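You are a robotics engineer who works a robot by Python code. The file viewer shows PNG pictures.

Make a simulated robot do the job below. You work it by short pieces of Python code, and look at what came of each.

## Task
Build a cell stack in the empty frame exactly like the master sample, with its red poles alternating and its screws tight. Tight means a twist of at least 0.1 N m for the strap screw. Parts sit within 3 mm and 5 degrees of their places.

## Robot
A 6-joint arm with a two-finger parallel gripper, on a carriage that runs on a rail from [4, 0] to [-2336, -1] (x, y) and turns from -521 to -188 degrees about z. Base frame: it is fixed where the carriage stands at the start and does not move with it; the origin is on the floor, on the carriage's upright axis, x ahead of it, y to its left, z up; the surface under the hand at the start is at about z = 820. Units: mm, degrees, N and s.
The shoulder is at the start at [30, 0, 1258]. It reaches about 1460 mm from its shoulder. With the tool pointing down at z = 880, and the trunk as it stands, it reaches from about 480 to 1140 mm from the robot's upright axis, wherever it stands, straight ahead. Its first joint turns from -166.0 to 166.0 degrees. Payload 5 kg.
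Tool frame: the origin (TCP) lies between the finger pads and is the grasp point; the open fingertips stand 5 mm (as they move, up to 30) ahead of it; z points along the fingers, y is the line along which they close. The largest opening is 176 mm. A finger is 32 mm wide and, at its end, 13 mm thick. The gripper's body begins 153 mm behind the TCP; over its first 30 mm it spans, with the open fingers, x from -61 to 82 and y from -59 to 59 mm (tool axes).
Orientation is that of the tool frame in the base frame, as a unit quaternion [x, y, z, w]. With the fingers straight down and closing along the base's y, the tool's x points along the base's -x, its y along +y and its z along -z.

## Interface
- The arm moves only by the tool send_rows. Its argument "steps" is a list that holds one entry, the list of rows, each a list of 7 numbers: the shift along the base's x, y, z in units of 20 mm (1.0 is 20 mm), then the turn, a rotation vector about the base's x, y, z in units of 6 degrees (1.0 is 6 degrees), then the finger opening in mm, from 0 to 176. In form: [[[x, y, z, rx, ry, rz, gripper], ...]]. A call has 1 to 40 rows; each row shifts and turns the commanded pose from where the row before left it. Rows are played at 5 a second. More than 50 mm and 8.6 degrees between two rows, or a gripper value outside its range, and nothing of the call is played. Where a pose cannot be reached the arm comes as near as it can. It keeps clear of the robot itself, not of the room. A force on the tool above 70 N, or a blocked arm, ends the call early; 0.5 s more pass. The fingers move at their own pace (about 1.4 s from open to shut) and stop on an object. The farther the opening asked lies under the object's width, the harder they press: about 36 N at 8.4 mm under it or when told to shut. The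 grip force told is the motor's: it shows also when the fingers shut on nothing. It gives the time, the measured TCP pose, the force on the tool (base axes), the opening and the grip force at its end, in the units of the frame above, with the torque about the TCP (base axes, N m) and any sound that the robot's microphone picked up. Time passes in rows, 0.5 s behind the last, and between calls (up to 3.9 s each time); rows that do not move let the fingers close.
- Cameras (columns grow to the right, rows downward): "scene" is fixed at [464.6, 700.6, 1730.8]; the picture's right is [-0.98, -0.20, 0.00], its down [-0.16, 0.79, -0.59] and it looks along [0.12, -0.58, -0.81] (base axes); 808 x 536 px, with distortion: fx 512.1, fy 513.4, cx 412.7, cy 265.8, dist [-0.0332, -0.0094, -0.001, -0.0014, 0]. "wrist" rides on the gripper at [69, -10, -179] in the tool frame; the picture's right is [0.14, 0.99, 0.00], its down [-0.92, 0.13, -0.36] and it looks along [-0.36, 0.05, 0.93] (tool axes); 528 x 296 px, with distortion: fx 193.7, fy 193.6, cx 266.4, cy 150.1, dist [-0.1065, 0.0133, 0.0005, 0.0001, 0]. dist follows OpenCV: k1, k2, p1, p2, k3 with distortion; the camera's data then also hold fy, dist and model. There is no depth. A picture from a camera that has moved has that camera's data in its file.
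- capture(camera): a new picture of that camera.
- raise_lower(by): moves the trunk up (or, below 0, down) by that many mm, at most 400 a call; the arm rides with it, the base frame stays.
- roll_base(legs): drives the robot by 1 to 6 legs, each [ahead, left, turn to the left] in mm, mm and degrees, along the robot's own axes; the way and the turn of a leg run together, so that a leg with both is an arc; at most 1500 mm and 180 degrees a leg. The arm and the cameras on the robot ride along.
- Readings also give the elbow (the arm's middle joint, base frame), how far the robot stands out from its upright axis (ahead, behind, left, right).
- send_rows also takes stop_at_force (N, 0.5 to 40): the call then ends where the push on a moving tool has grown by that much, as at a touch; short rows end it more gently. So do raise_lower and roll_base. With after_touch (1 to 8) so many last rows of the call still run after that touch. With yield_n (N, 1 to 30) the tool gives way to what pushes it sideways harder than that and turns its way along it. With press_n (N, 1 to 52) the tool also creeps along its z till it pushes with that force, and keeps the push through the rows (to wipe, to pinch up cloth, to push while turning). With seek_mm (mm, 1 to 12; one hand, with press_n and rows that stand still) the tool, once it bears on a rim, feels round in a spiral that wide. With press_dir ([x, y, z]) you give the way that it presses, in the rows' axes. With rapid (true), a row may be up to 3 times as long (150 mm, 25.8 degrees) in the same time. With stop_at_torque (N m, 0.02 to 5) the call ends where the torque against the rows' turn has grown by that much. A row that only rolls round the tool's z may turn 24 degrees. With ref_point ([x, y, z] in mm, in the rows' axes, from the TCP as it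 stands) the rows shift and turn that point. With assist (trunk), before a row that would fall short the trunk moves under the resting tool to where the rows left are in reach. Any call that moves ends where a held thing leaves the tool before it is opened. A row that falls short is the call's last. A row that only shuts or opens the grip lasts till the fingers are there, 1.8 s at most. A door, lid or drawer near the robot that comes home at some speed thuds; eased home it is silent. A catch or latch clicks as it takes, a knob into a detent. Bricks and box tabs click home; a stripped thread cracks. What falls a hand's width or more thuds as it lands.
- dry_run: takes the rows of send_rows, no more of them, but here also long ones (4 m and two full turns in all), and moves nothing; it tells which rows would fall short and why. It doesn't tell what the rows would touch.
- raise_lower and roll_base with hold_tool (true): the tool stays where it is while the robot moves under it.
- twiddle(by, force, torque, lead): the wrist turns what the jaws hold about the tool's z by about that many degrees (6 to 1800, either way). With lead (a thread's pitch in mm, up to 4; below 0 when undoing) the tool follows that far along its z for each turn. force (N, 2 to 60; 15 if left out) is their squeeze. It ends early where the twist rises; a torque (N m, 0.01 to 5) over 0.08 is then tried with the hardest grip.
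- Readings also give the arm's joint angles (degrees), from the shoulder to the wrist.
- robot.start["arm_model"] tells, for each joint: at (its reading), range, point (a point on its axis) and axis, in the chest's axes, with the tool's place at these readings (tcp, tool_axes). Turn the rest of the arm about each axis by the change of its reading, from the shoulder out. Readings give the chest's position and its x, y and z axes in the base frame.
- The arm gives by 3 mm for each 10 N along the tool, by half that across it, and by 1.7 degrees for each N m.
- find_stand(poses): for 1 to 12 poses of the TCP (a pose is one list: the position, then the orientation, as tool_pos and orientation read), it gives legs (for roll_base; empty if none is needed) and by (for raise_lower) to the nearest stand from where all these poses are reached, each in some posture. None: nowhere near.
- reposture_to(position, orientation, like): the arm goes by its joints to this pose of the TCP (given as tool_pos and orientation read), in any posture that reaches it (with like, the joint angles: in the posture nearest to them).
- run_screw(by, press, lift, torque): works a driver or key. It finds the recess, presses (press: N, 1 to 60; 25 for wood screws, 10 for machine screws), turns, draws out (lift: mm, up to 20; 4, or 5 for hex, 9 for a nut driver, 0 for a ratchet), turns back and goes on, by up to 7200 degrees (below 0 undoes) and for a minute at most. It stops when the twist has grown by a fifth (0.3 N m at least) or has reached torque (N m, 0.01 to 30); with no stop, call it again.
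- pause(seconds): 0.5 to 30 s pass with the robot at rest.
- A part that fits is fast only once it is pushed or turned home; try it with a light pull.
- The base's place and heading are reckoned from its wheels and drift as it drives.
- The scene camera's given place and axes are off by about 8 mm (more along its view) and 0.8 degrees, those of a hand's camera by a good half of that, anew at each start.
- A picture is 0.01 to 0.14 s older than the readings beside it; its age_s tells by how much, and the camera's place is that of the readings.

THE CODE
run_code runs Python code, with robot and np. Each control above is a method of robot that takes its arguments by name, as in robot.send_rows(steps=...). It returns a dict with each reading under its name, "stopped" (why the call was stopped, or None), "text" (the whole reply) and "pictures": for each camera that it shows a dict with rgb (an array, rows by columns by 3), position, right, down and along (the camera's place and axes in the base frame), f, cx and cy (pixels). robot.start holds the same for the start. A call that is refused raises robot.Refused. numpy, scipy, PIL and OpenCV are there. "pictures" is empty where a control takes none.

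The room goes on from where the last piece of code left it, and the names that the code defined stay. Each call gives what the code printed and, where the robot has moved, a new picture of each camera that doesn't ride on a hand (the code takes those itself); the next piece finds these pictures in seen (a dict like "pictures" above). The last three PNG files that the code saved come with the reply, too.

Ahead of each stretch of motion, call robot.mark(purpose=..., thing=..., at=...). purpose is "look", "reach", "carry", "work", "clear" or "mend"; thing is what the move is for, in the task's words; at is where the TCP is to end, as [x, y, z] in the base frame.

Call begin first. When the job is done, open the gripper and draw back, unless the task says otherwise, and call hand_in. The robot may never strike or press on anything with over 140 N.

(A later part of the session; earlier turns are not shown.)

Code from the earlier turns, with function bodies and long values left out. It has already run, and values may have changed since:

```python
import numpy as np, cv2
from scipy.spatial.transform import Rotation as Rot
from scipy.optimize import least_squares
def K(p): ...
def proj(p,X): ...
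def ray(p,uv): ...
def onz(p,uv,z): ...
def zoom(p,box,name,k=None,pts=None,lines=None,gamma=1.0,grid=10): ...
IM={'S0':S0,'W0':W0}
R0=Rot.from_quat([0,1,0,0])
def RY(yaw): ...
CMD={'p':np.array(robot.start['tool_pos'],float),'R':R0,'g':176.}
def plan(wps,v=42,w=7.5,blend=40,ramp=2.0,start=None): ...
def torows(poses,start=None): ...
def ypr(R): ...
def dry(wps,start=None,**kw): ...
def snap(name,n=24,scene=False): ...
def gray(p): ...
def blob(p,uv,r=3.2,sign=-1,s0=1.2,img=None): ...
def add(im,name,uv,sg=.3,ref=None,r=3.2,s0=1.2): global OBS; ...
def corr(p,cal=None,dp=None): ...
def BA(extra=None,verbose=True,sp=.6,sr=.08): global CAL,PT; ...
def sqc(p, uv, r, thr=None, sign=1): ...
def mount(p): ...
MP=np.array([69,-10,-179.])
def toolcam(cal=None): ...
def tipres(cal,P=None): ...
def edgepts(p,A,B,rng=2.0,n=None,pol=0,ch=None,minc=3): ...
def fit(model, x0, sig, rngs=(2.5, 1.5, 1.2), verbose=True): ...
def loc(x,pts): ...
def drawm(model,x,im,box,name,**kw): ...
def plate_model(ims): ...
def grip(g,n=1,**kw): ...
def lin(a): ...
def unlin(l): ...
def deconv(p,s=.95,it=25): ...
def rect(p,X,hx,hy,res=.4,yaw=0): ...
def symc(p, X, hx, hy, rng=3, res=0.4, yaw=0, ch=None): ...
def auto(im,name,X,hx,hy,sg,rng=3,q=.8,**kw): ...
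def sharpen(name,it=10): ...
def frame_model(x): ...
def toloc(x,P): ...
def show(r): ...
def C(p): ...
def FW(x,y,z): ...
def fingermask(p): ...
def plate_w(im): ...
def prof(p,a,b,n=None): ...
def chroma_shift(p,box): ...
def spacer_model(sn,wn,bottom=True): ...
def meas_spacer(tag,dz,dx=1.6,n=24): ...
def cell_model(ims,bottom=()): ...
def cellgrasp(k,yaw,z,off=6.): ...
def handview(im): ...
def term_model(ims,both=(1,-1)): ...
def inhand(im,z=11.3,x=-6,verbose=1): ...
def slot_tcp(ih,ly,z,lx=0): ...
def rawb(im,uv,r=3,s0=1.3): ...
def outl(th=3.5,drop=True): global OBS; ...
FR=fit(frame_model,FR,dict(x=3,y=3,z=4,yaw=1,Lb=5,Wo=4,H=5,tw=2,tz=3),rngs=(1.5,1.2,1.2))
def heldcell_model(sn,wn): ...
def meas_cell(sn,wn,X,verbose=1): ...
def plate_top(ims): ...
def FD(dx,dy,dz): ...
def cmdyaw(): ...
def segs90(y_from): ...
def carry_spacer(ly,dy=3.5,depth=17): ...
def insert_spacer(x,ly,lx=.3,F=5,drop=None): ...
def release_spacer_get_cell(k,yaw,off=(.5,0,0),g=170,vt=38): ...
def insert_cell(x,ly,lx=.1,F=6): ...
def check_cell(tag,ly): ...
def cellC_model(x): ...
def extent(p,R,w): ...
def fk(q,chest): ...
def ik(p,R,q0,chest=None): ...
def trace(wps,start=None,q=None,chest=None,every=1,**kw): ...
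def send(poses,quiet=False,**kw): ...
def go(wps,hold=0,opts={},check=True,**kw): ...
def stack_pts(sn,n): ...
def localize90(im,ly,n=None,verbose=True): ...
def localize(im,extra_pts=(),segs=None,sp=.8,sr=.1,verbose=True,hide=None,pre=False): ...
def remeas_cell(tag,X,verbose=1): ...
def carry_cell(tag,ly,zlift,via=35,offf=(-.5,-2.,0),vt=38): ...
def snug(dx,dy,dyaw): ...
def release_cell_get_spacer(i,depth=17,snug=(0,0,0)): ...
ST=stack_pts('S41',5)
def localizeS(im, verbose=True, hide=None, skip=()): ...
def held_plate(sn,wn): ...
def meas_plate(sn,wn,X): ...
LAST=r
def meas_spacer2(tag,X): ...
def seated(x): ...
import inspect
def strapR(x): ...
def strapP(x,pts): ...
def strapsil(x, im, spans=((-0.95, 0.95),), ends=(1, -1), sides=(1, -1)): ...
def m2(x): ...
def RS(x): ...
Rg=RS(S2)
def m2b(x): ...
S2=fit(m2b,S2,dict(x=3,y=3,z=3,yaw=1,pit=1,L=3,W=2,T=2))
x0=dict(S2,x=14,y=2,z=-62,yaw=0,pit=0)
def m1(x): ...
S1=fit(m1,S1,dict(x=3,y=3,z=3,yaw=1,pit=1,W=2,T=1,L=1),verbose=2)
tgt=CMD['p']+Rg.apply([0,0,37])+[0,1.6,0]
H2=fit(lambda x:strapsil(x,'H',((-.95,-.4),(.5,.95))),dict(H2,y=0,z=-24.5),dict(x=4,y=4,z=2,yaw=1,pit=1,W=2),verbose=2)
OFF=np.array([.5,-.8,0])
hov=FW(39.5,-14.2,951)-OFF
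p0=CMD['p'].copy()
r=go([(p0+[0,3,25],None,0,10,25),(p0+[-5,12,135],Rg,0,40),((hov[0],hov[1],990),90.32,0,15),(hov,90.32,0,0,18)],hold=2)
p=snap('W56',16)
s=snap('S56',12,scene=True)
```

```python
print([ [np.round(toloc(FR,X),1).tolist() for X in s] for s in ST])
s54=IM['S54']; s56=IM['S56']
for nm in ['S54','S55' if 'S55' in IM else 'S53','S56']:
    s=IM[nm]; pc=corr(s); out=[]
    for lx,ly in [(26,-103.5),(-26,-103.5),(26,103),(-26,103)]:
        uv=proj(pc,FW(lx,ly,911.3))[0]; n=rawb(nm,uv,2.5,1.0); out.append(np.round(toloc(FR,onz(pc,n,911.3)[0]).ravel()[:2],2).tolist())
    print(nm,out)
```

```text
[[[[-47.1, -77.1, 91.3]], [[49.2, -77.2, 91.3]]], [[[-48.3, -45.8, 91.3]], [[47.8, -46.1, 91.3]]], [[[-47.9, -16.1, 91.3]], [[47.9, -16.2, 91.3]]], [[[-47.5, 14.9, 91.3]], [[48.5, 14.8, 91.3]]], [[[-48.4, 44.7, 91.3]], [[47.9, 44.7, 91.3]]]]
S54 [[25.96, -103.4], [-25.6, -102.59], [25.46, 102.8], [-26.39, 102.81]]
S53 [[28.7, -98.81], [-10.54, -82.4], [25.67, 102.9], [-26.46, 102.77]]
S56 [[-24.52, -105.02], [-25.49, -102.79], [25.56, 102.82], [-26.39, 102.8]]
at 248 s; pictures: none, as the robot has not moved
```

```python
HL={'A+':(26.15,-103.55),'A-':(-25.55,-103.1),'B+':(25.55,102.85),'B-':(-26.35,102.8)}
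def HW(k,z=911.3): return FW(*HL[k],z)
def locstack(im,keys=('A+','A-','B+','B-'),hide=None,verbose=True,prior=(-.3,-1.2,.7),skip=()):
    # wrist picture located by visible poles and plate holes
    p=IM[im]; p['dp']=np.r_[prior,0,0,0.]; m=cv2.dilate(fingermask(p),np.ones((7,7),np.uint8)); ex=[]
    if hide: cv2.fillPoly(m,[np.array(h,np.int32) for h in hide],1)
    raw=dict(p,rgbf=p.get('raw',p['rgbf']))
    for i,s in enumerate(ST):
        for j,X in enumerate(s):
            uv=proj(corr(p),X)[0]
            if (i,j) in skip or not(14<uv[0]<513 and 14<uv[1]<270) or m[int(uv[1])-8:int(uv[1])+9,int(uv[0])-8:int(uv[0])+9].any(): continue
            Y,c=symc(raw,X,10.5,11,4.5,ch='min') if 0 else symc(dict(corr(p),dp=None,**{k:p[k] for k in ()}) if 0 else p,X,10.5,11,4.5,ch='min')
            if c>.85: ex.append(((i,j),X,proj(corr(p),Y)[0],.25))
    for k in keys:
        uv=proj(corr(p),HW(k))[0]
        if not(6<uv[0]<520 and 6<uv[1]<270): continue
        n=rawb(im,uv,3.2,1.4); ex.append((k,HW(k),n,.15))
    pri=np.array([1.2]*3+[.15]*3); d0=p['dp'].copy()
    f=lambda d:np.concatenate([(proj(corr(p,None,d),X)[0]-uv)/s for k,X,uv,s in ex]+[(d-d0)/pri])
    s=least_squares(f,d0,loss='soft_l1'); p['dp']=s.x
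    if verbose: print(im,'dp',np.round(s.x,2).tolist(),[(k,np.round(proj(corr(p),X)[0]-uv,1).tolist()) for k,X,uv,_ in ex])
    return ex
sharpen('W56')
ex=locstack('W56',skip=[(i,1) for i in range(5)])
print(np.round(toloc(FR,corr(IM['W56'])['position']),1))
def mh(x): return strapsil(x,'W56',((-.95,-.4),(.55,.95)))+strapsil(x,'S56',((.0,.95),))
c=FW(39.5,0,927)
X=fit(mh,dict(H2,x=c[0],y=c[1],z=c[2],yaw=90.3,pit=0,T=6),dict(x=4,y=4,z=4,yaw=1,pit=1,W=1,L=.3),verbose=2)
print('strap local',toloc(FR,[X['x'],X['y'],X['z']]))
drawm(mh,X,'W56',(240,30,350,100),'a.png',k=12,gamma=.7,pts=proj(corr(IM['W56']),[HW('A+'),HW('A-'),*strapP(X,[(-103.2,0,0)])]))
drawm(mh,X,'W56',(225,195,305,245),'b.png',k=14,gamma=.7,pts=proj(corr(IM['W56']),[HW('B+'),HW('B-'),*strapP(X,[(103.2,0,0)])]))
```

```text
W56 dp [-0.8, -1.16, 0.71, 0.08, -0.07, -0.07] [((1, 0), [0.0, -0.1]), ('A+', [-0.1, -0.1]), ('A-', [0.1, 0.2]), ('B+', [0.8, 0.8]), ('B-', [-0.3, -1.0])]
[[ 45.4 -83.3 302.8]]
{'x': (558.52, 0.07), 'y': (64.94, 0.13), 'z': (925.99, 0.29), 'yaw': (90.33, 0.05), 'pit': (-0.21, 0.15), 'L': (113.72, 0.13), 'W': (8.79, 0.07)}
[('W56', 21, 0.15), ('W56', 9, -0.06), ('W56', 21, -0.17), ('W56', 9, 0.05), ('W56', 4, -0.03), ('W56', 4, 0.04), ('S56', 15, -0.15), ('S56', 15, 0.18), ('S56', 4, -0.02), ('S56', 4, -0.03)]
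strap local [[ 40.1  -0.6 104.8]]
a.png k 12 origin 240 30
b.png k 14 origin 225 195
at 248 s; pictures: a.png, b.png
```

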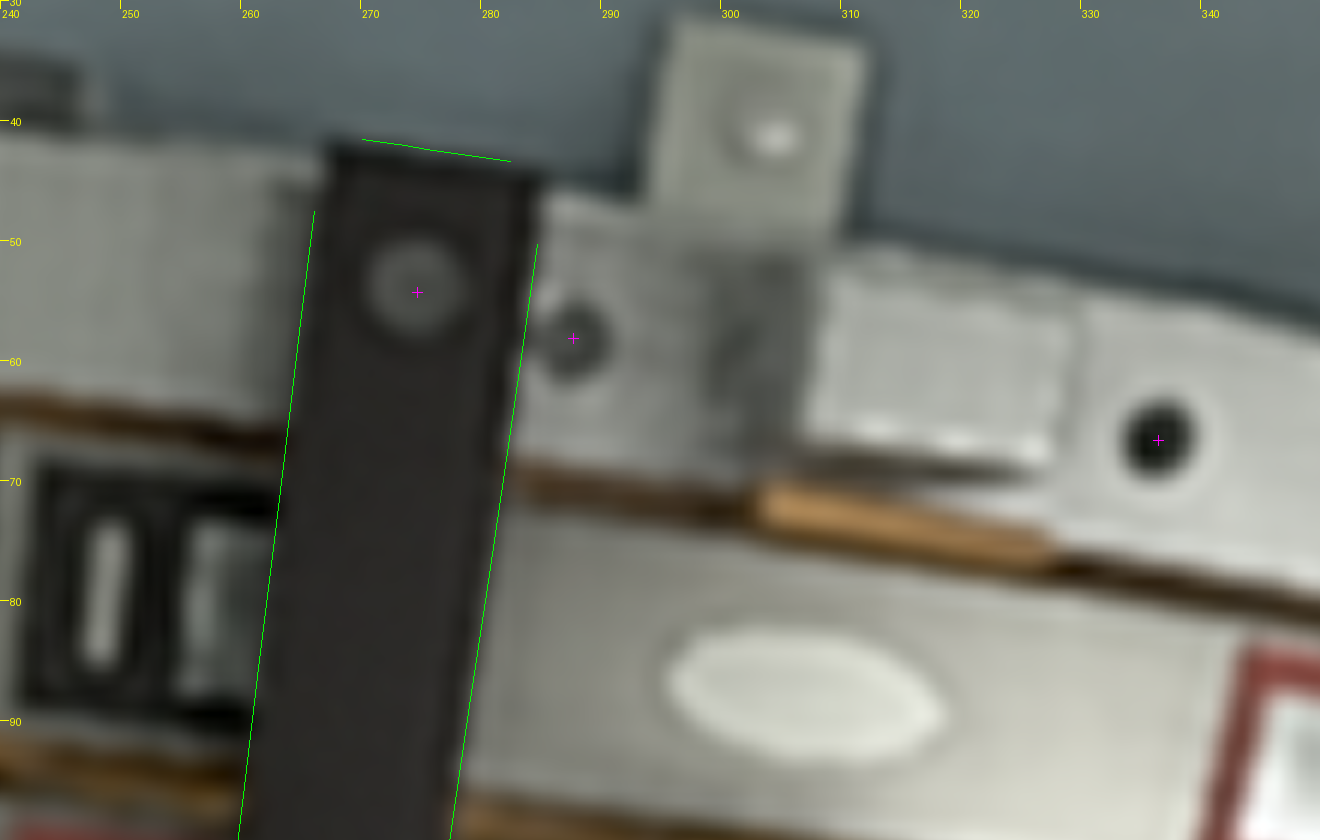

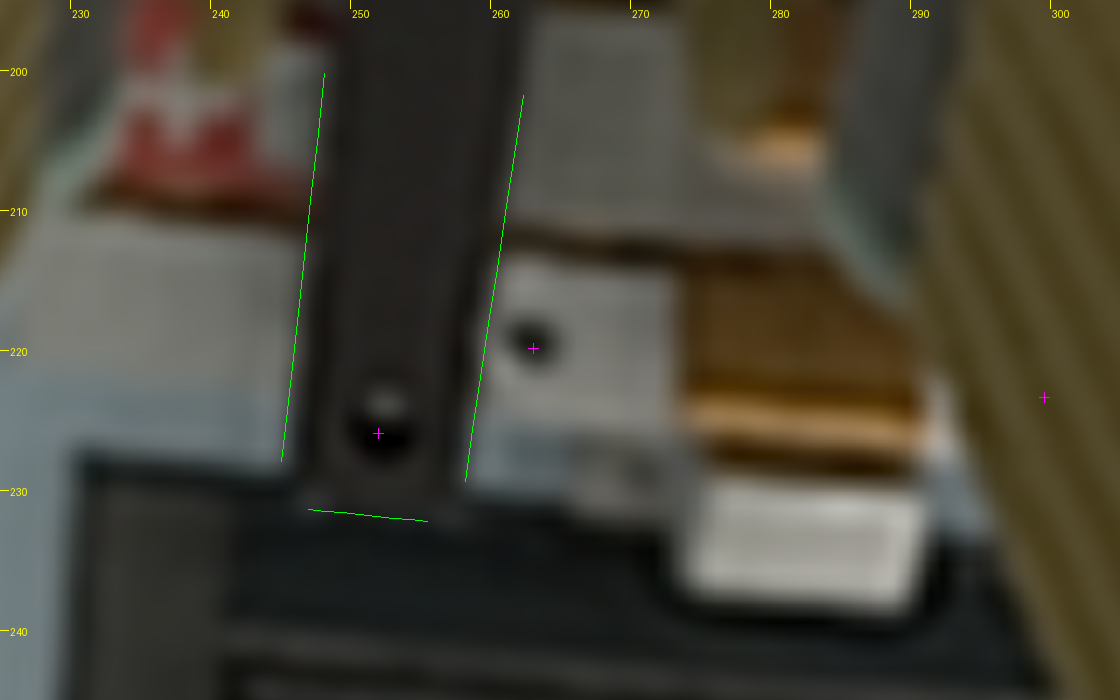

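```python
tgt=CMD['p']+FD(-1.2,0.1,-8.0)
r=go([(tgt,None,0)],v=2,ramp=1,opts=dict(stop_at_force=5),hold=2)
p=snap('W57',12); s=snap('S57',12,scene=True); sharpen('W57')
ex=locstack('W57',keys=('A+','A-','B+'),skip=[(i,1) for i in range(5)])
def mh(x): return strapsil(x,'W57',((-.95,-.4),(.55,.95)))+strapsil(x,'S57',((.0,.95),))
X=fit(mh,dict(X,x=X['x']-1.2,z=X['z']-7.5),dict(x=4,y=4,z=4,yaw=1,pit=1,W=1,L=.3),verbose=2)
print('strap local',toloc(FR,[X['x'],X['y'],X['z']]))
drawm(mh,X,'W57',(200,20,380,250),'a.png',k=5,gamma=.7)
```

```text
t 249.4 pos [556.4, 52.2, 944.0] yaw,lean [90.32, 0.0, 0.0] F [-0.2, 0.1, 0.5] T [0.05, -0.01, 0.03] w 17.9 gf 36.0 | pos-cmd [0.0, -0.0, 0.1]
  > stopped in row 6: the force on the tool changed by as much as was asked; the commanded pose now lies on the row's line, as far along as the tool got
W57 dp [4.71, -0.85, 1.74, -0.18, 0.05, -1.04] [((1, 0), [-4.5, 0.3]), ('A+', [0.3, -1.2]), ('A-', [-3.7, 0.0]), ('B+', [273.3, 0.1])]
{'x': (556.26, 0.1), 'y': (65.77, 0.18), 'z': (920.97, 0.35), 'yaw': (90.25, 0.08), 'pit': (-0.23, 0.17), 'L': (113.6, 0.16), 'W': (9.73, 0.1)}
[('W57', 6, 0.2), ('W57', 1, 0.28), ('W57', 21, -0.17), ('W57', 5, -0.04), ('W57', 4, 0.23), ('W57', 4, -0.02), ('S57', 8, -1.12), ('S57', 15, 0.24), ('S57', 4, 0.0), ('S57', 4, -0.04)]
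strap local [[37.9  0.2 99.8]]
a.png k 5 origin 200 20
at 249 s; pictures: scene, a.png
```

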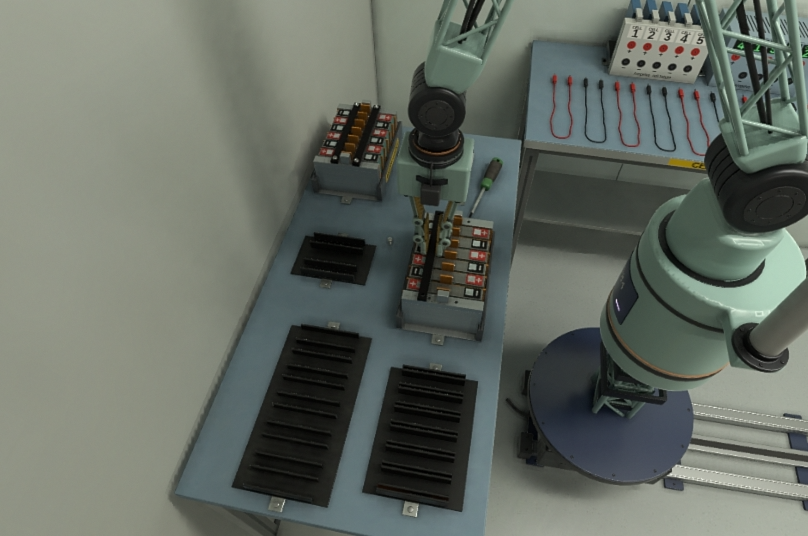

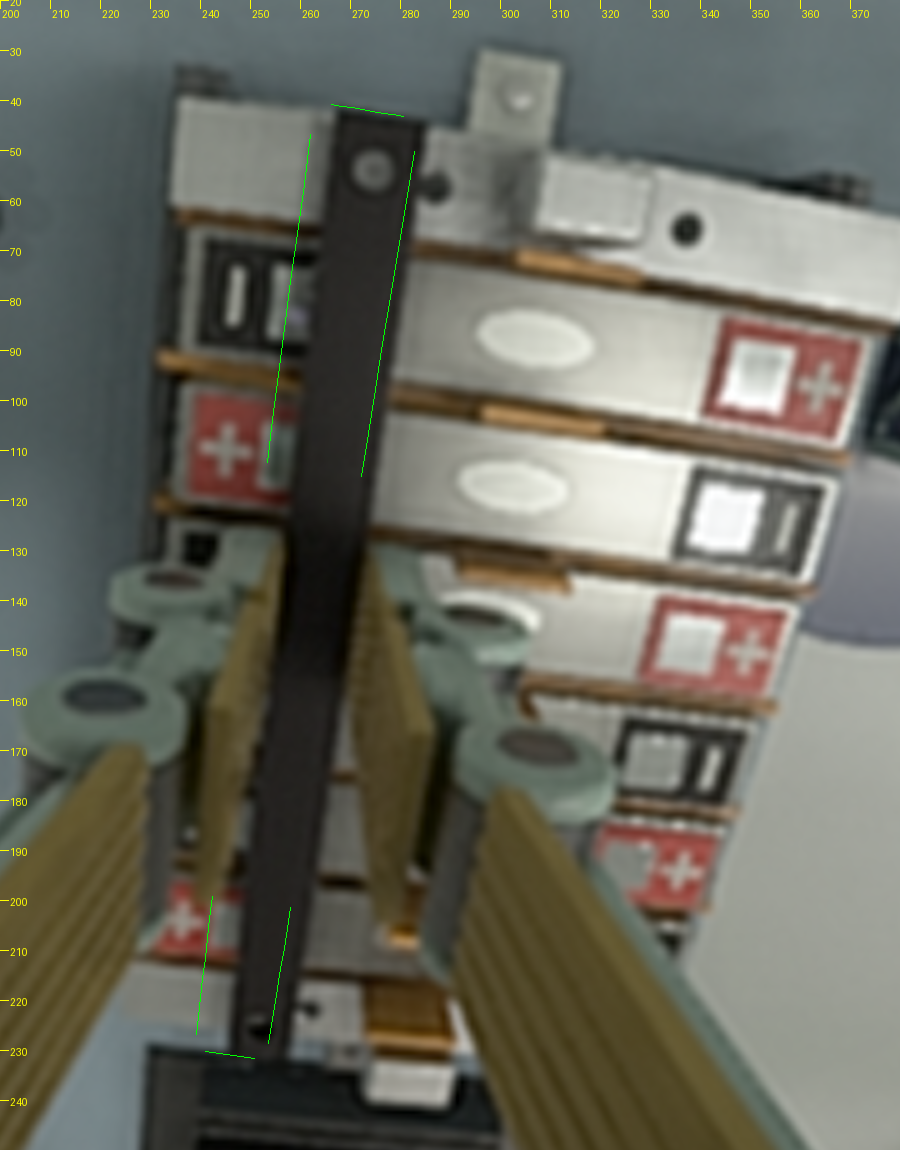

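```python
_src=inspect.getsource(locstack).replace("n=rawb(im,uv,3.2,1.4); ex.append((k,HW(k),n,.15))","n=rawb(im,uv,3.2,1.4)\n        if np.hypot(*(n-uv))<3: ex.append((k,HW(k),n,.15))").replace("Y,c=symc(raw,X,10.5,11,4.5,ch='min') if 0 else symc(dict(corr(p),dp=None,**{k:p[k] for k in ()}) if 0 else p,X,10.5,11,4.5,ch='min')","Y,c=symc(p,X,10.5,11,4.5,ch='min')").replace("if c>.85:","if c>.8:")
exec(_src)
ex=locstack('W57',keys=('A-',),skip=[(i,1) for i in range(5)])
c=FW(39,-.5,920.5)
X=fit(mh,dict(X,x=c[0],y=c[1],z=c[2],W=8.8),dict(x=4,y=4,z=4,yaw=1,pit=1,W=1,L=.3),verbose=2)
print('strap local',toloc(FR,[X['x'],X['y'],X['z']]))
print(np.round(toloc(FR,corr(IM['W57'])['position']),1))
drawm(mh,X,'S57',(400,200,470,310),'a.png',k=10,gamma=.7)
```

```text
W57 dp [-0.56, -1.23, 1.64, 0.02, -0.05, 0.05] [((1, 0), [-0.0, -0.1]), ((2, 0), [-0.1, -0.0]), ('A-', [0.0, 0.0])]
{'x': (557.22, 0.07), 'y': (65.26, 0.14), 'z': (920.31, 0.28), 'yaw': (90.32, 0.05), 'pit': (-0.27, 0.15), 'L': (113.61, 0.12), 'W': (8.71, 0.07)}
[('W57', 21, 0.17), ('W57', 9, -0.01), ('W57', 22, -0.16), ('W57', 9, 0.01), ('W57', 3, 0.0), ('W57', 4, 0.02), ('S57', 15, -0.27), ('S57', 15, 0.14), ('S57', 4, 0.01), ('S57', 4, -0.04)]
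strap local [[38.8 -0.3 99.1]]
[[ 44.5 -83.2 296.9]]
a.png k 10 origin 400 200
at 249 s; pictures: a.png
```

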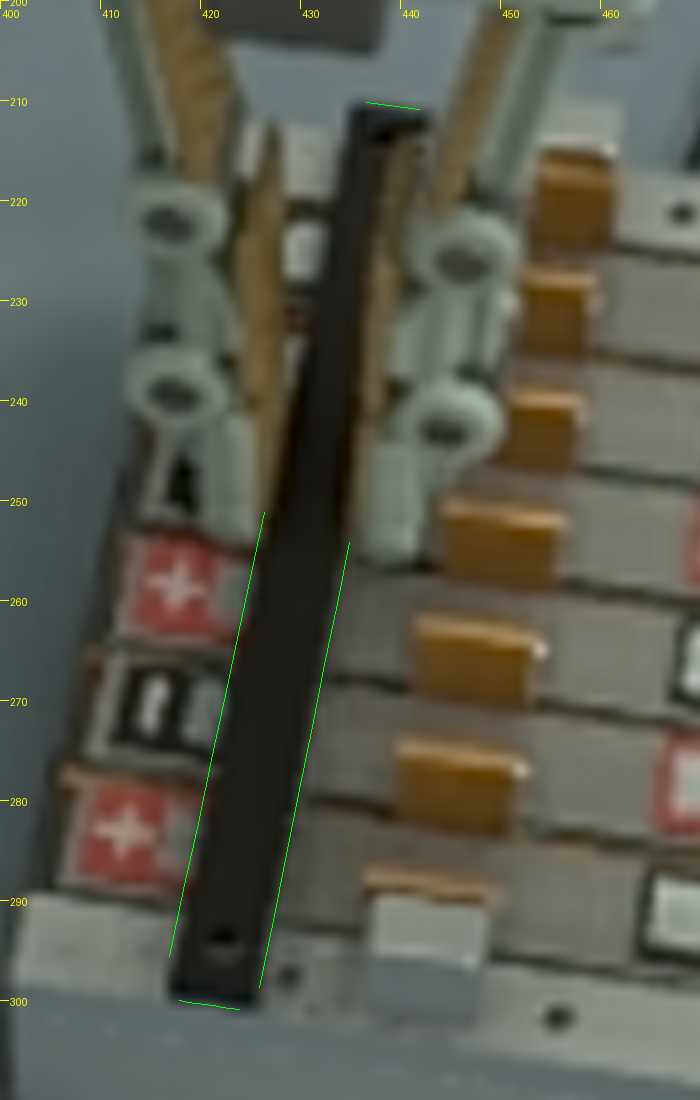

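```python
robot.mark(purpose="clear",thing="strap",at=[float(v) for v in CMD['p']+[0,0,30]])
r=grip(21.6,2)
pA=CMD['p'].copy()
pB=pA+FD(15.5-38.8,13.7,0)
robot.mark(purpose="reach",thing="strap",at=[float(v) for v in pB])
ps=plan([(pA+[0,0,30],None,21.6)],v=15,ramp=1)
st=dict(p=ps[-1][0],R=ps[-1][1],g=21.6)
ps+=plan([(pB+[0,0,30],90.45,72,8,10),(pB+[0,0,8],90.45,72,0,12)],start=st,ramp=1.5)
r=send(ps)
r=go([(pB,None,72)],v=4,ramp=1,opts=dict(stop_at_force=5),hold=2)
p=snap('W58',12); s=snap('S58',12,scene=True); sharpen('W58')
ex=locstack('W58',keys=('A-',),skip=[(i,1) for i in range(5)])
def mh(x): return strapsil(x,'W58',((-.95,-.4),))+strapsil(x,'S58',((.2,.95),),ends=(1,))
c=FW(39,-.3,918)
X=fit(mh,dict(X,x=c[0],y=c[1],z=c[2],W=8.75),dict(x=4,y=4,z=1,yaw=1,pit=.2),verbose=2)
print('strap local',toloc(FR,[X['x'],X['y'],X['z']]))
print(np.round(toloc(FR,corr(IM['W58'])['position']),1))
drawm(mh,X,'W58',(180,20,380,250),'a.png',k=5,gamma=.7)
drawm(mh,X,'S58',(400,200,500,310),'b.png',k=10,gamma=.7)
```

```text
t 250.2 pos [557.8, 52.0, 945.2] yaw,lean [90.32, -0.08, -0.08] F ('mean', [-0.32, -0.27, 0.77]) T [0.02, 0.0, 0.0] w 21.9 gf 0.1 | pos-cmd [1.4, -0.2, 1.3]
t 252.5 pos [535.3, 64.4, 951.8] yaw,lean [90.32, 0.24, 0.08] F [-0.9, -0.3, -1.1] T [0.0, -0.1, 0.0] w 72.5 gf 0.0 | pos-cmd [2.3, -1.4, -0.1]
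t 253.8 pos [536.0, 64.1, 943.7] yaw,lean [90.32, 0.08, 0.08] F [-0.1, 0.1, 0.2] T [0.0, 0.04, -0.01] w 72.5 gf 0.1 | pos-cmd [3.0, -1.7, -0.2]
  > stopped in row 4: the force on the tool changed by as much as was asked; the commanded pose now lies on the row's line, as far along as the tool got
W58 dp [-0.66, -0.5, 1.3, -0.04, -0.04, 0.03] [((1, 0), [-0.1, -0.0]), ('A-', [0.0, 0.0])]
{'x': (558.2, 0.12), 'y': (64.8, 0.18), 'z': (918.87, 0.41), 'yaw': (90.34, 0.08), 'pit': (0.0, 0.25)}
[('W58', 21, -0.01), ('W58', 20, 0.03), ('W58', 4, -0.0), ('W58', 4, -0.04), ('S58', 12, -0.11), ('S58', 12, 0.14), ('S58', 4, 0.13)]
strap local [[39.8 -0.7 97.7]]
[[ 23.8 -71.2 297.6]]
a.png k 5 origin 180 20
b.png k 10 origin 400 200
at 254 s; pictures: scene, a.png, b.png
```

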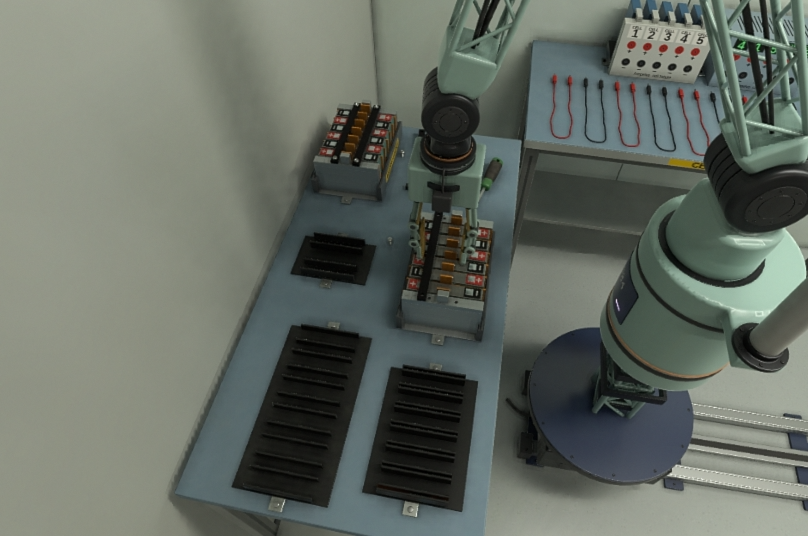

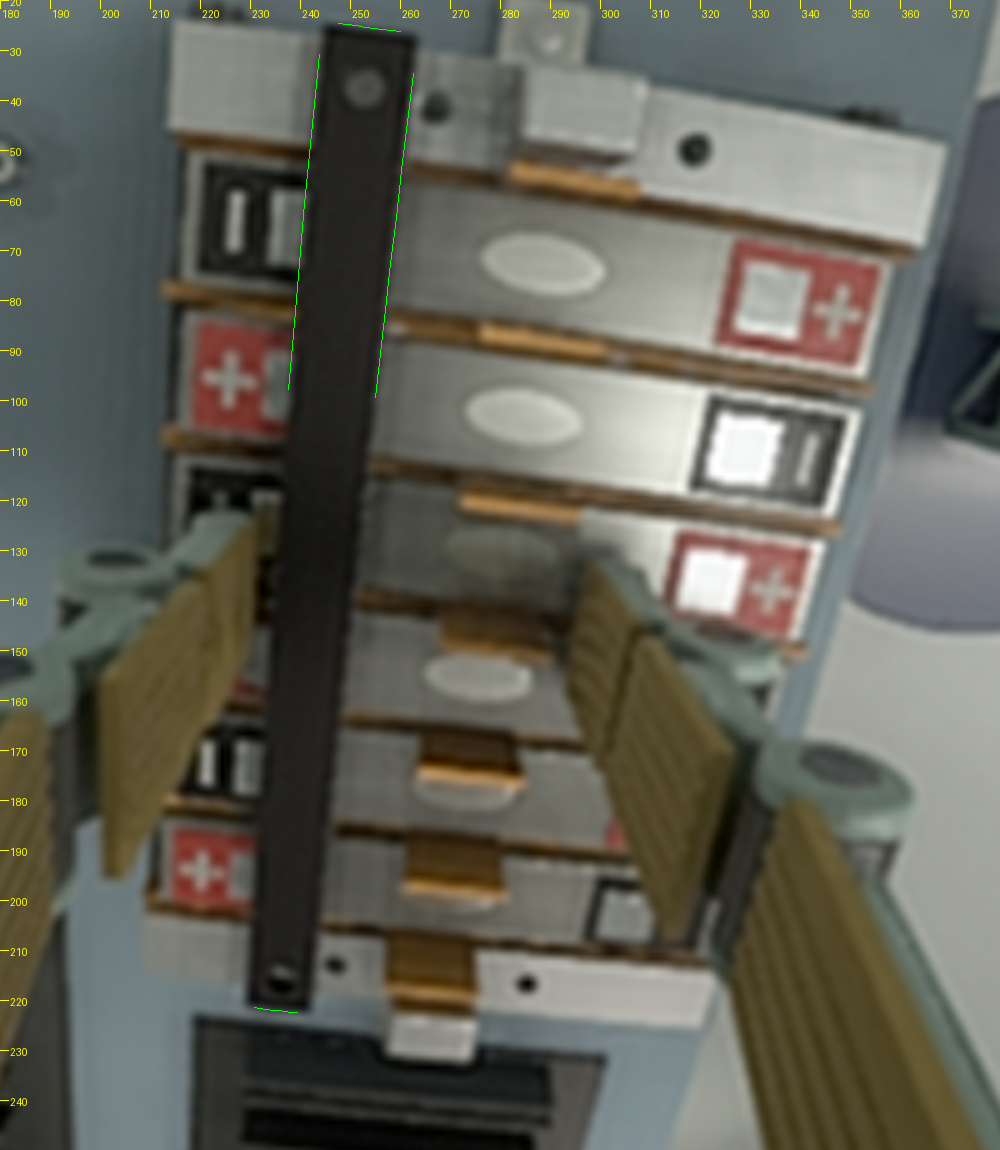

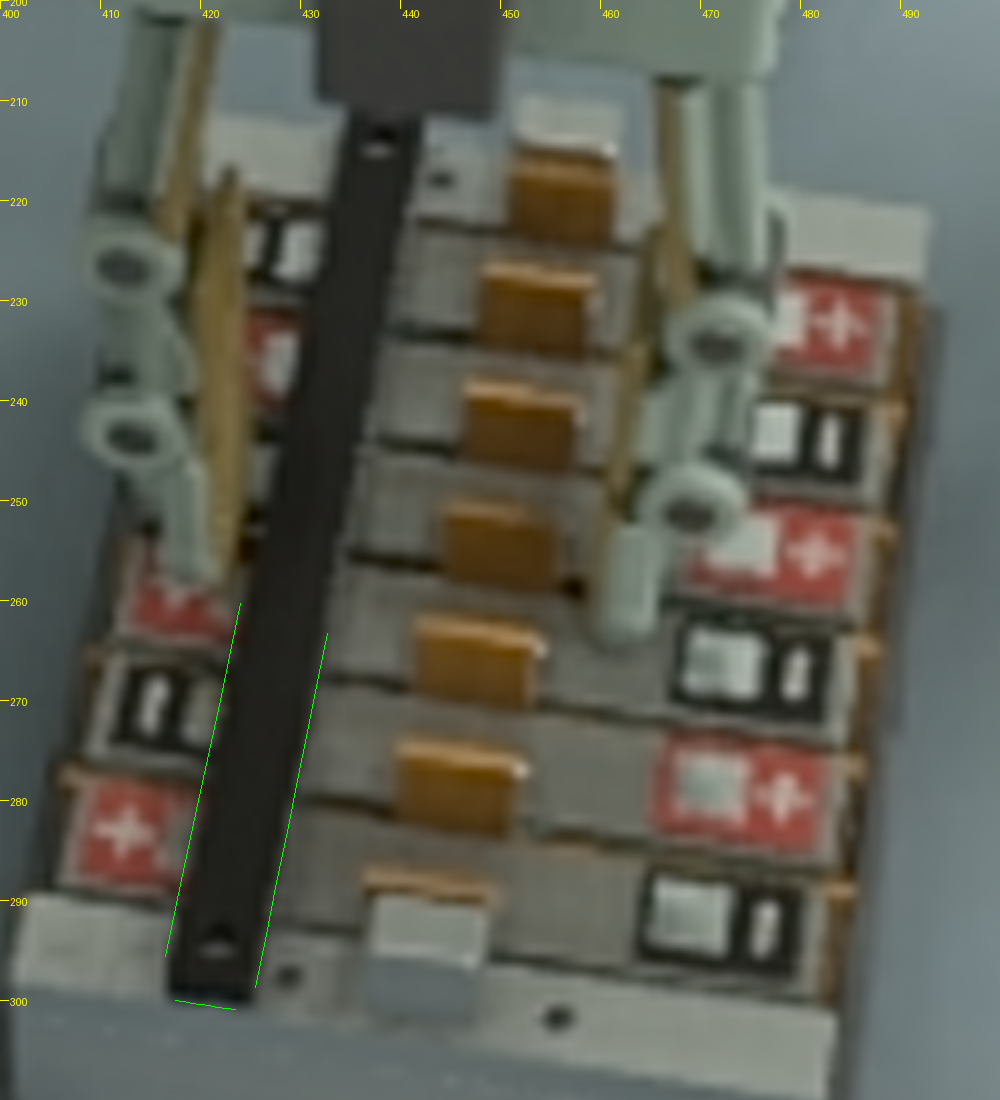

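```python
def knuck(im):
    q=corr(handview(im)); p=IM[im]; out=[]
    w=p['w']; zt=np.sqrt(110**2-(w/2-17)**2)-79.3
    for s in(-1,1):
        X=np.array([-19,s*(w/2+20.5),-(zt-40)]); uv=proj(q,X)[0]
        g=gray(dict(p,rgbf=p.get('raw',p['rgbf'])))
        x0,y0=int(uv[0]),int(uv[1]); sub=cv2.blur(g.astype(np.float32),(7,2))[y0-5:y0+6,x0-6:x0+7]
        # dark disc inside light ring
        k=np.zeros((9,23),np.float32); cv2.ellipse(k,(11,4),(11,4),7,0,360,1,-1); k2=np.zeros_like(k); cv2.ellipse(k2,(11,4),(6,1),7,0,360,1,-1); k=k/k.sum()-k2/k2.sum()
        c=cv2.filter2D(g.astype(np.float32),-1,k); sub=c[y0-6:y0+7,x0-6:x0+7]; i,j=np.unravel_index(sub.argmax(),sub.shape); i+=y0-6;j+=x0-6
        sb=lambda a,b,c: .5*(a-c)/(a-2*b+c)
        n=np.array([j+sb(*c[i,j-1:j+2]),i+sb(*c[i-1:i+2,j])]); d=ray(q,n)[0]; P=q['position']+d*(-19-q['position'][0])/d[0]; out.append((n,P))
    return out
for im in ['W52','W53','W47','W55','W56','W57','W54','W2','W58']:
    o=knuck(im); print(im,IM[im]['w'],[(np.round(n,1).tolist(),np.round(P[1:],1).tolist()) for n,P in o],'sep',round(o[1][1][1]-o[0][1][1]-IM[im]['w'],1),'z',round((o[1][1][2]+o[0][1][2])/2,1))
zoom(IM['W58'],(200,105,260,160),'a.png',k=16,gamma=.6)
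zoom(IM['S58'],(405,238,480,275),'b.png',k=18,gamma=.7)
zoom(IM['S57'],(405,235,480,272),'c.png',k=18,gamma=.7)
```

```text
W52 2.5 [([243.2, 137.6], [-18.1, 23.7]), ([286.7, 143.0], [18.0, 23.7])] sep 33.7 z 23.7
W53 10.7 [([238.0, 136.7], [-22.5, 23.1]), ([291.4, 143.1], [22.2, 22.4])] sep 34.0 z 22.7
W47 14.3 [([236.9, 136.4], [-23.5, 22.7]), ([292.8, 143.2], [23.4, 22.1])] sep 32.5 z 22.4
W55 17.9 [([234.8, 136.0], [-25.3, 22.2]), ([294.8, 143.2], [25.2, 21.5])] sep 32.5 z 21.8
W56 17.9 [([234.6, 136.0], [-25.4, 22.3]), ([295.6, 143.4], [25.9, 21.8])] sep 33.4 z 22.0
W57 17.9 [([234.6, 136.0], [-25.4, 22.3]), ([297.1, 143.7], [27.1, 22.2])] sep 34.6 z 22.3
W54 34.0 [([224.8, 134.5], [-33.7, 21.5]), ([304.1, 143.9], [33.5, 20.1])] sep 33.3 z 20.8
W2 44.3 [([219.4, 133.7], [-38.4, 21.1]), ([303.5, 138.4], [36.0, 3.8])] sep 30.1 z 12.4
W58 72.5 [([203.0, 131.7], [-52.2, 21.1]), ([332.6, 141.0], [65.7, -0.4])] sep 45.4 z 10.4
a.png k 16 origin 200 105
b.png k 18 origin 405 238
c.png k 18 origin 405 235
at 254 s; pictures: a.png, b.png, c.png
```

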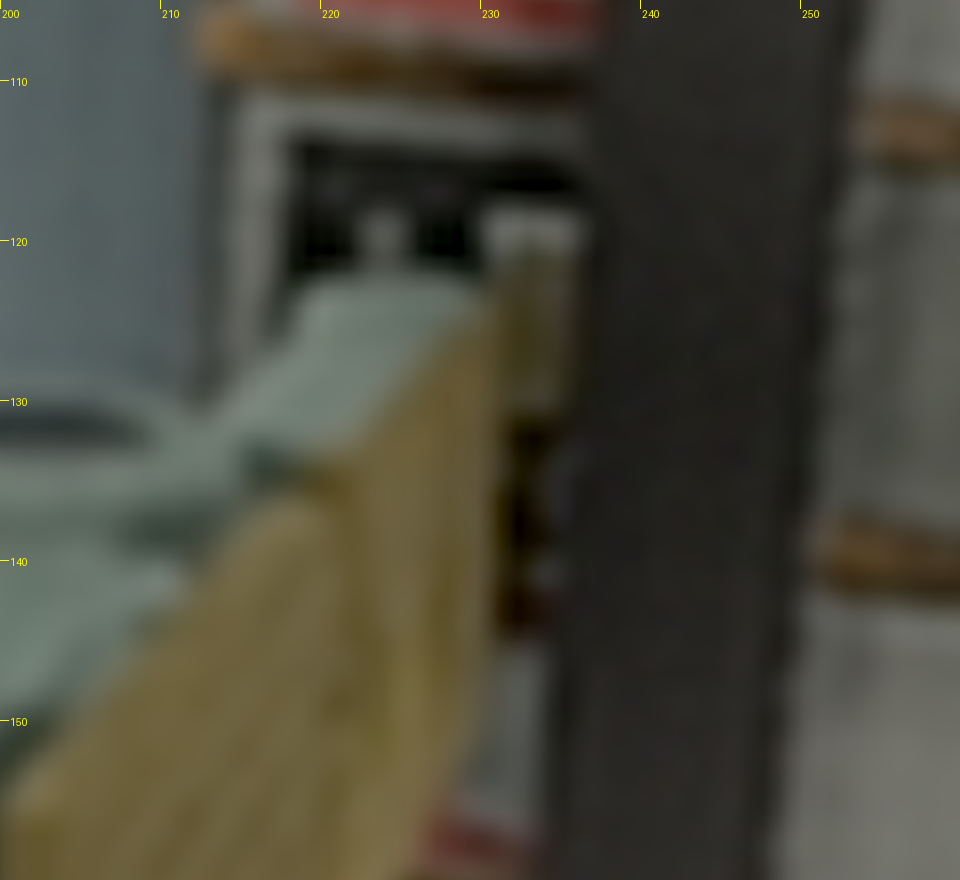

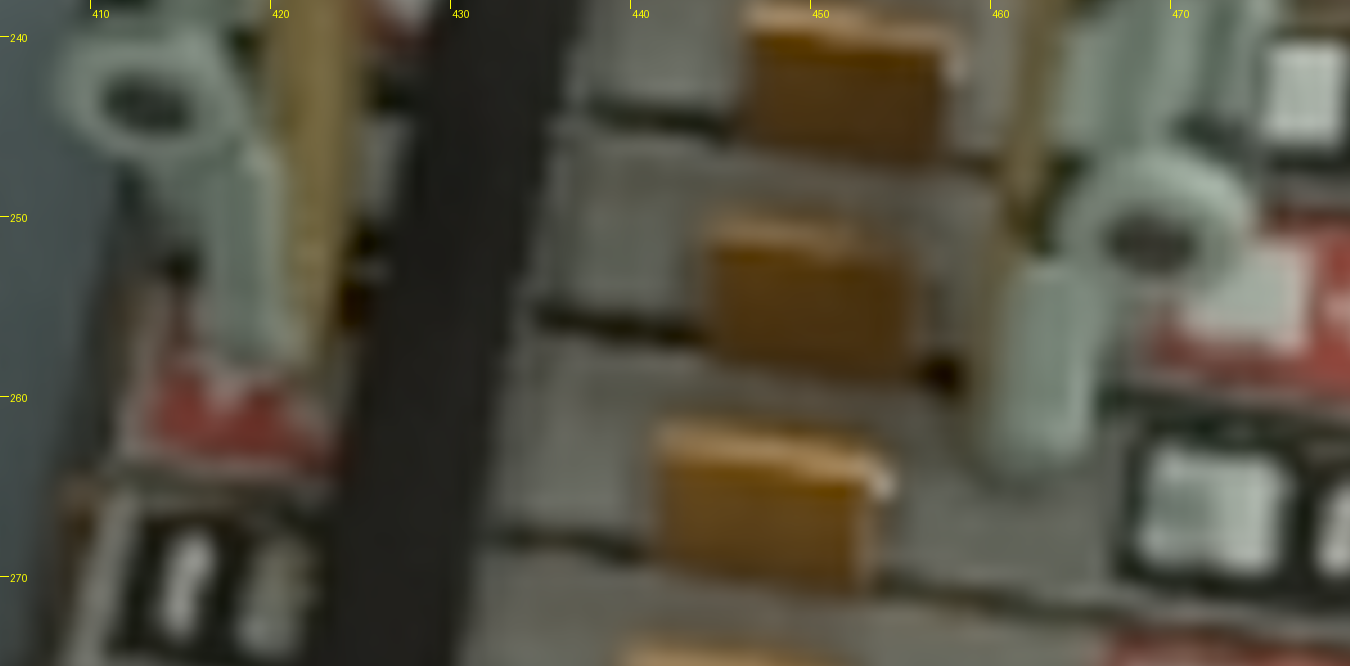

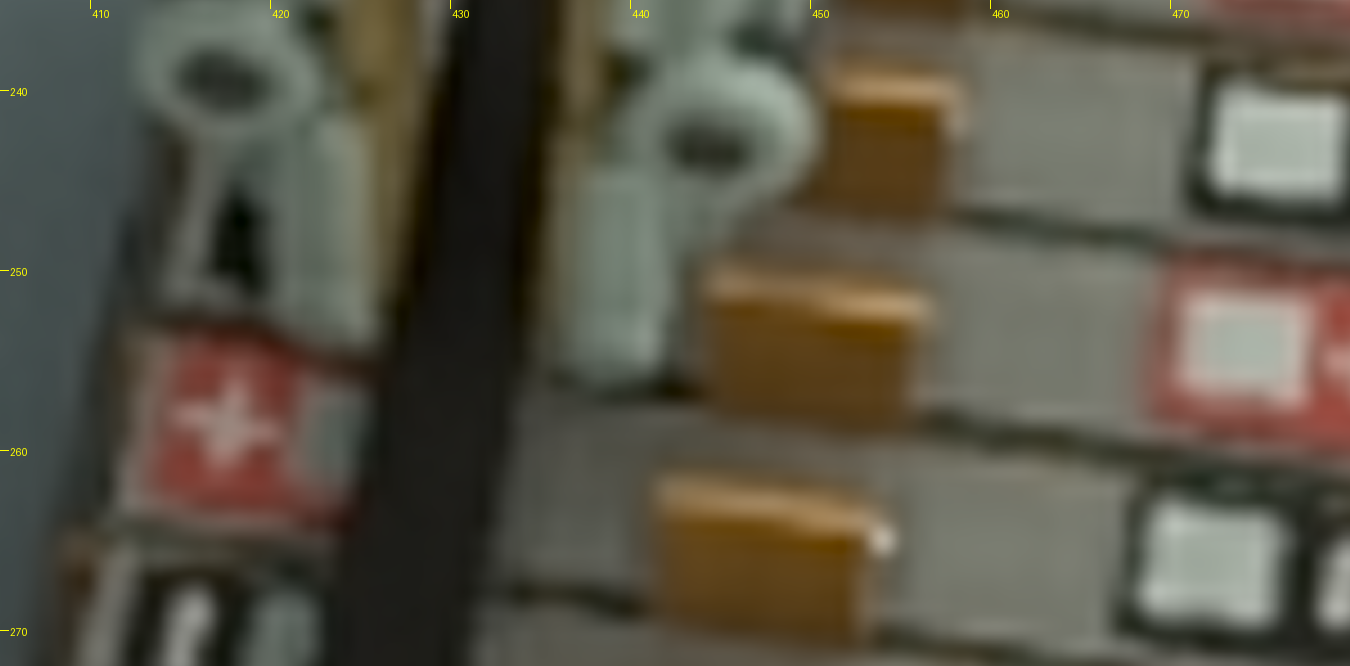

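```python
robot.mark(purpose="work",thing="strap",at=[float(v) for v in FW(-1.2,0,946)])
pA=CMD['p'].copy()
r=go([(pA+[0,0,2.0],None,72,0,2),(pA+FD(-15.5,0,2.0),None,72,0,4)],ramp=1,opts=dict(stop_at_force=8),hold=2)
def meas_strap(tag,lx,side,keys,X0=None,draw=True):
    p=snap('W'+tag,12); s=snap('S'+tag,12,scene=True); sharpen('W'+tag)
    locstack('W'+tag,keys=keys,skip=[(i,1 if side>0 else 0) for i in range(5)] if abs(lx)>29 else ())
    def mh(x): return strapsil(x,'W'+tag,((-.95,-.4),))+strapsil(x,'S'+tag,((.2,.95),),ends=(1,))
    c=FW(lx,-.4,917.4); X=dict(x=c[0],y=c[1],z=c[2],yaw=90.35,pit=0,L=113.6,W=8.75,T=6)
    X=fit(mh,X,dict(x=4,y=4,z=.7,yaw=1,pit=.05),rngs=(3,2,1.5,1.2),verbose=2)
    print('strap local',toloc(FR,[X['x'],X['y'],X['z']]),'holes',np.round(toloc(FR,strapP(X,[(-103.4,0,0),(103.4,0,0)])),2).tolist())
    print('hand local x',np.round(toloc(FR,corr(IM['W'+tag])['position'])[0]-[5.5,-69.5,175.0+0],1))
    if draw:
        drawm(mh,X,'W'+tag,(190,15,370,245),'a.png',k=5,gamma=.7)
        drawm(mh,X,'S'+tag,(400,200,500,310),'b.png',k=10,gamma=.7)
    return X
X=meas_strap('59',29.5,1,('A-','B-'))
```

```text
t 255.7 pos [520.0, 64.1, 946.0] yaw,lean [90.32, 0.08, 0.08] F ('mean', [0.15, -0.06, 0.38]) T [0.03, 0.03, 0.01] w 72.5 gf 0.4 | pos-cmd [2.5, -1.6, 0.1]
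W59 dp [-0.88, -1.69, 0.33, -0.08, -0.02, -0.15] [((0, 0), [-0.2, -0.3]), ((1, 0), [-0.3, -0.3]), ('A-', [0.1, 0.1]), ('B-', [0.0, 0.1])]
{'x': (547.51, 0.13), 'y': (64.75, 0.11), 'z': (919.21, 0.25), 'yaw': (90.39, 0.09), 'pit': (0.0, 0.05)}
[('W59', 21, 0.04), ('W59', 16, -0.02), ('W59', 4, -0.05), ('W59', 4, 0.0), ('S59', 12, 0.06), ('S59', 9, -0.86), ('S59', 4, -0.03)]
strap local [[29.1 -0.7 98. ]] holes [[29.25, -104.14, 98.03], [29.0, 102.66, 98.04]]
hand local x [  2.6  -2.1 125.3]
a.png k 5 origin 190 15
b.png k 10 origin 400 200
at 256 s; pictures: scene, a.png, b.png
```

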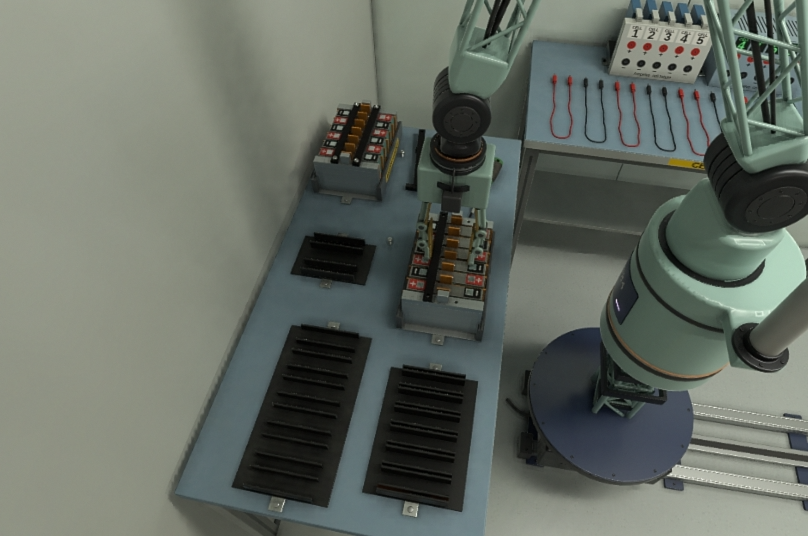

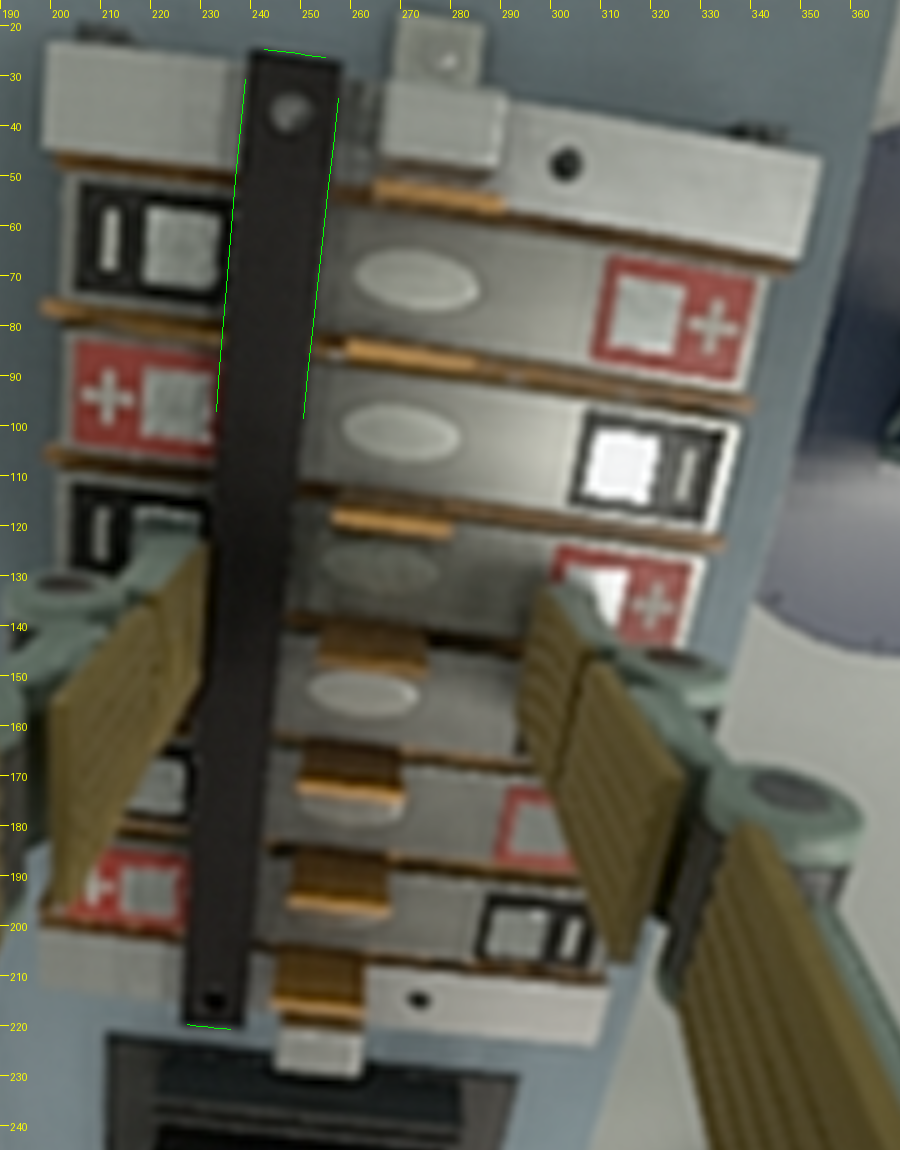

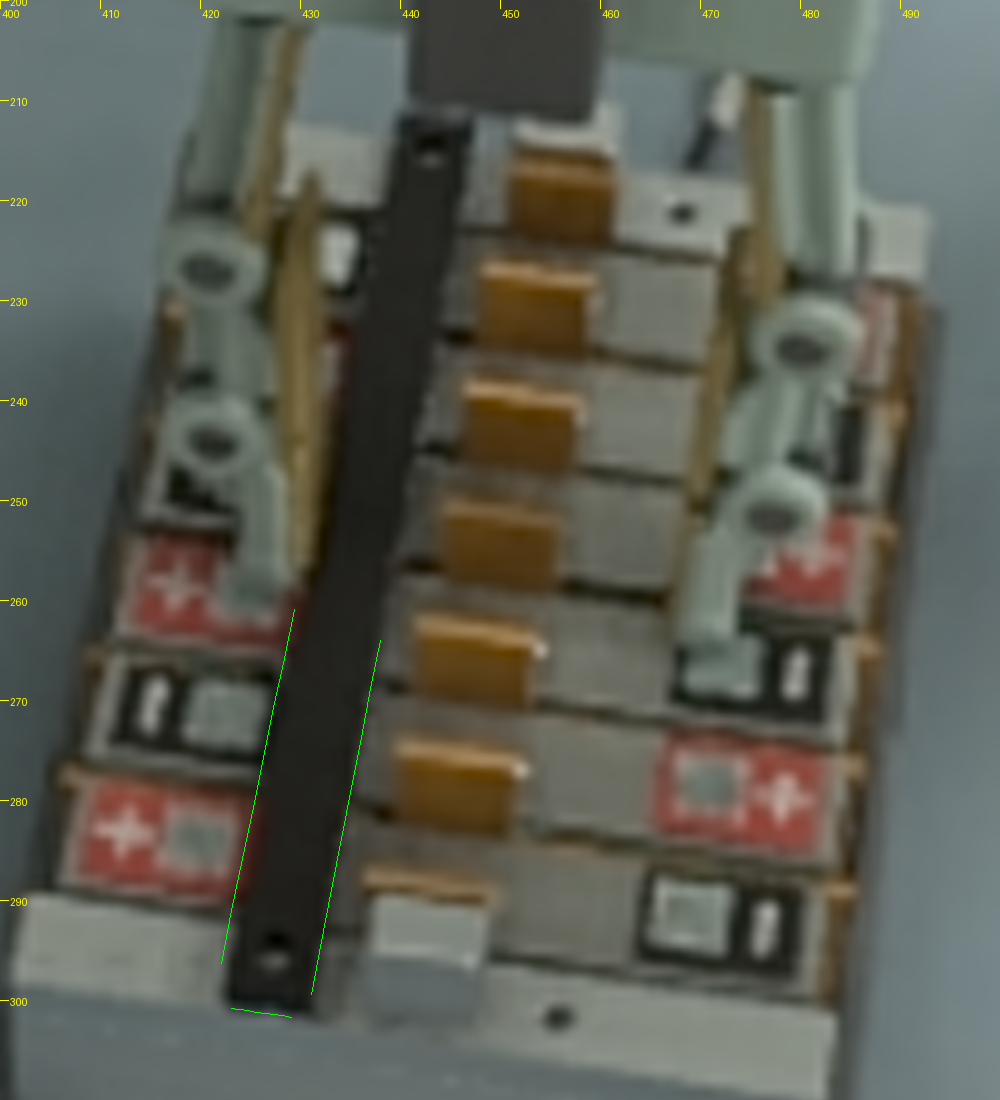

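```python
r=go([(CMD['p']+FD(-3.1,0,0),90.55,72,0,2)],ramp=1,hold=2)
X=meas_strap('60',26,1,('A-','B-'))
zoom(IM['W60'],(228,20,270,55),'c.png',k=24,gamma=.5,pts=proj(corr(IM['W60']),[HW('A+')]))
```

```text
t 256.7 pos [516.8, 63.7, 946.3] yaw,lean [90.32, 0.08, 0.08] F ('mean', [-0.07, 0.1, 0.03]) T [0.02, 0.01, 0.01] w 72.5 gf 0.0 | pos-cmd [2.4, -2.0, 0.4]
W60 dp [-0.99, -1.98, 0.59, -0.05, -0.06, -0.01] [((0, 0), [-0.2, -0.3]), ((0, 1), [-0.1, 0.0]), ((1, 0), [-0.2, -0.2]), ((1, 1), [0.0, -0.2]), ('A-', [0.1, 0.2]), ('B-', [0.0, 0.1])]
{'x': (544.94, 0.13), 'y': (64.92, 0.1), 'z': (918.8, 0.22), 'yaw': (90.56, 0.09), 'pit': (0.02, 0.05)}
[('W60', 21, -0.14), ('W60', 22, 0.21), ('W60', 4, -0.04), ('W60', 4, -0.04), ('S60', 12, -0.26), ('S60', 12, 0.36), ('S60', 4, 0.1)]
strap local [[26.6 -0.5 97.6]] holes [[26.99, -103.95, 97.59], [26.12, 102.85, 97.65]]
hand local x [  0.3  -1.7 125.2]
a.png k 5 origin 190 15
b.png k 10 origin 400 200
c.png k 24 origin 228 20
at 257 s; pictures: scene, a.png, b.png, c.png
```

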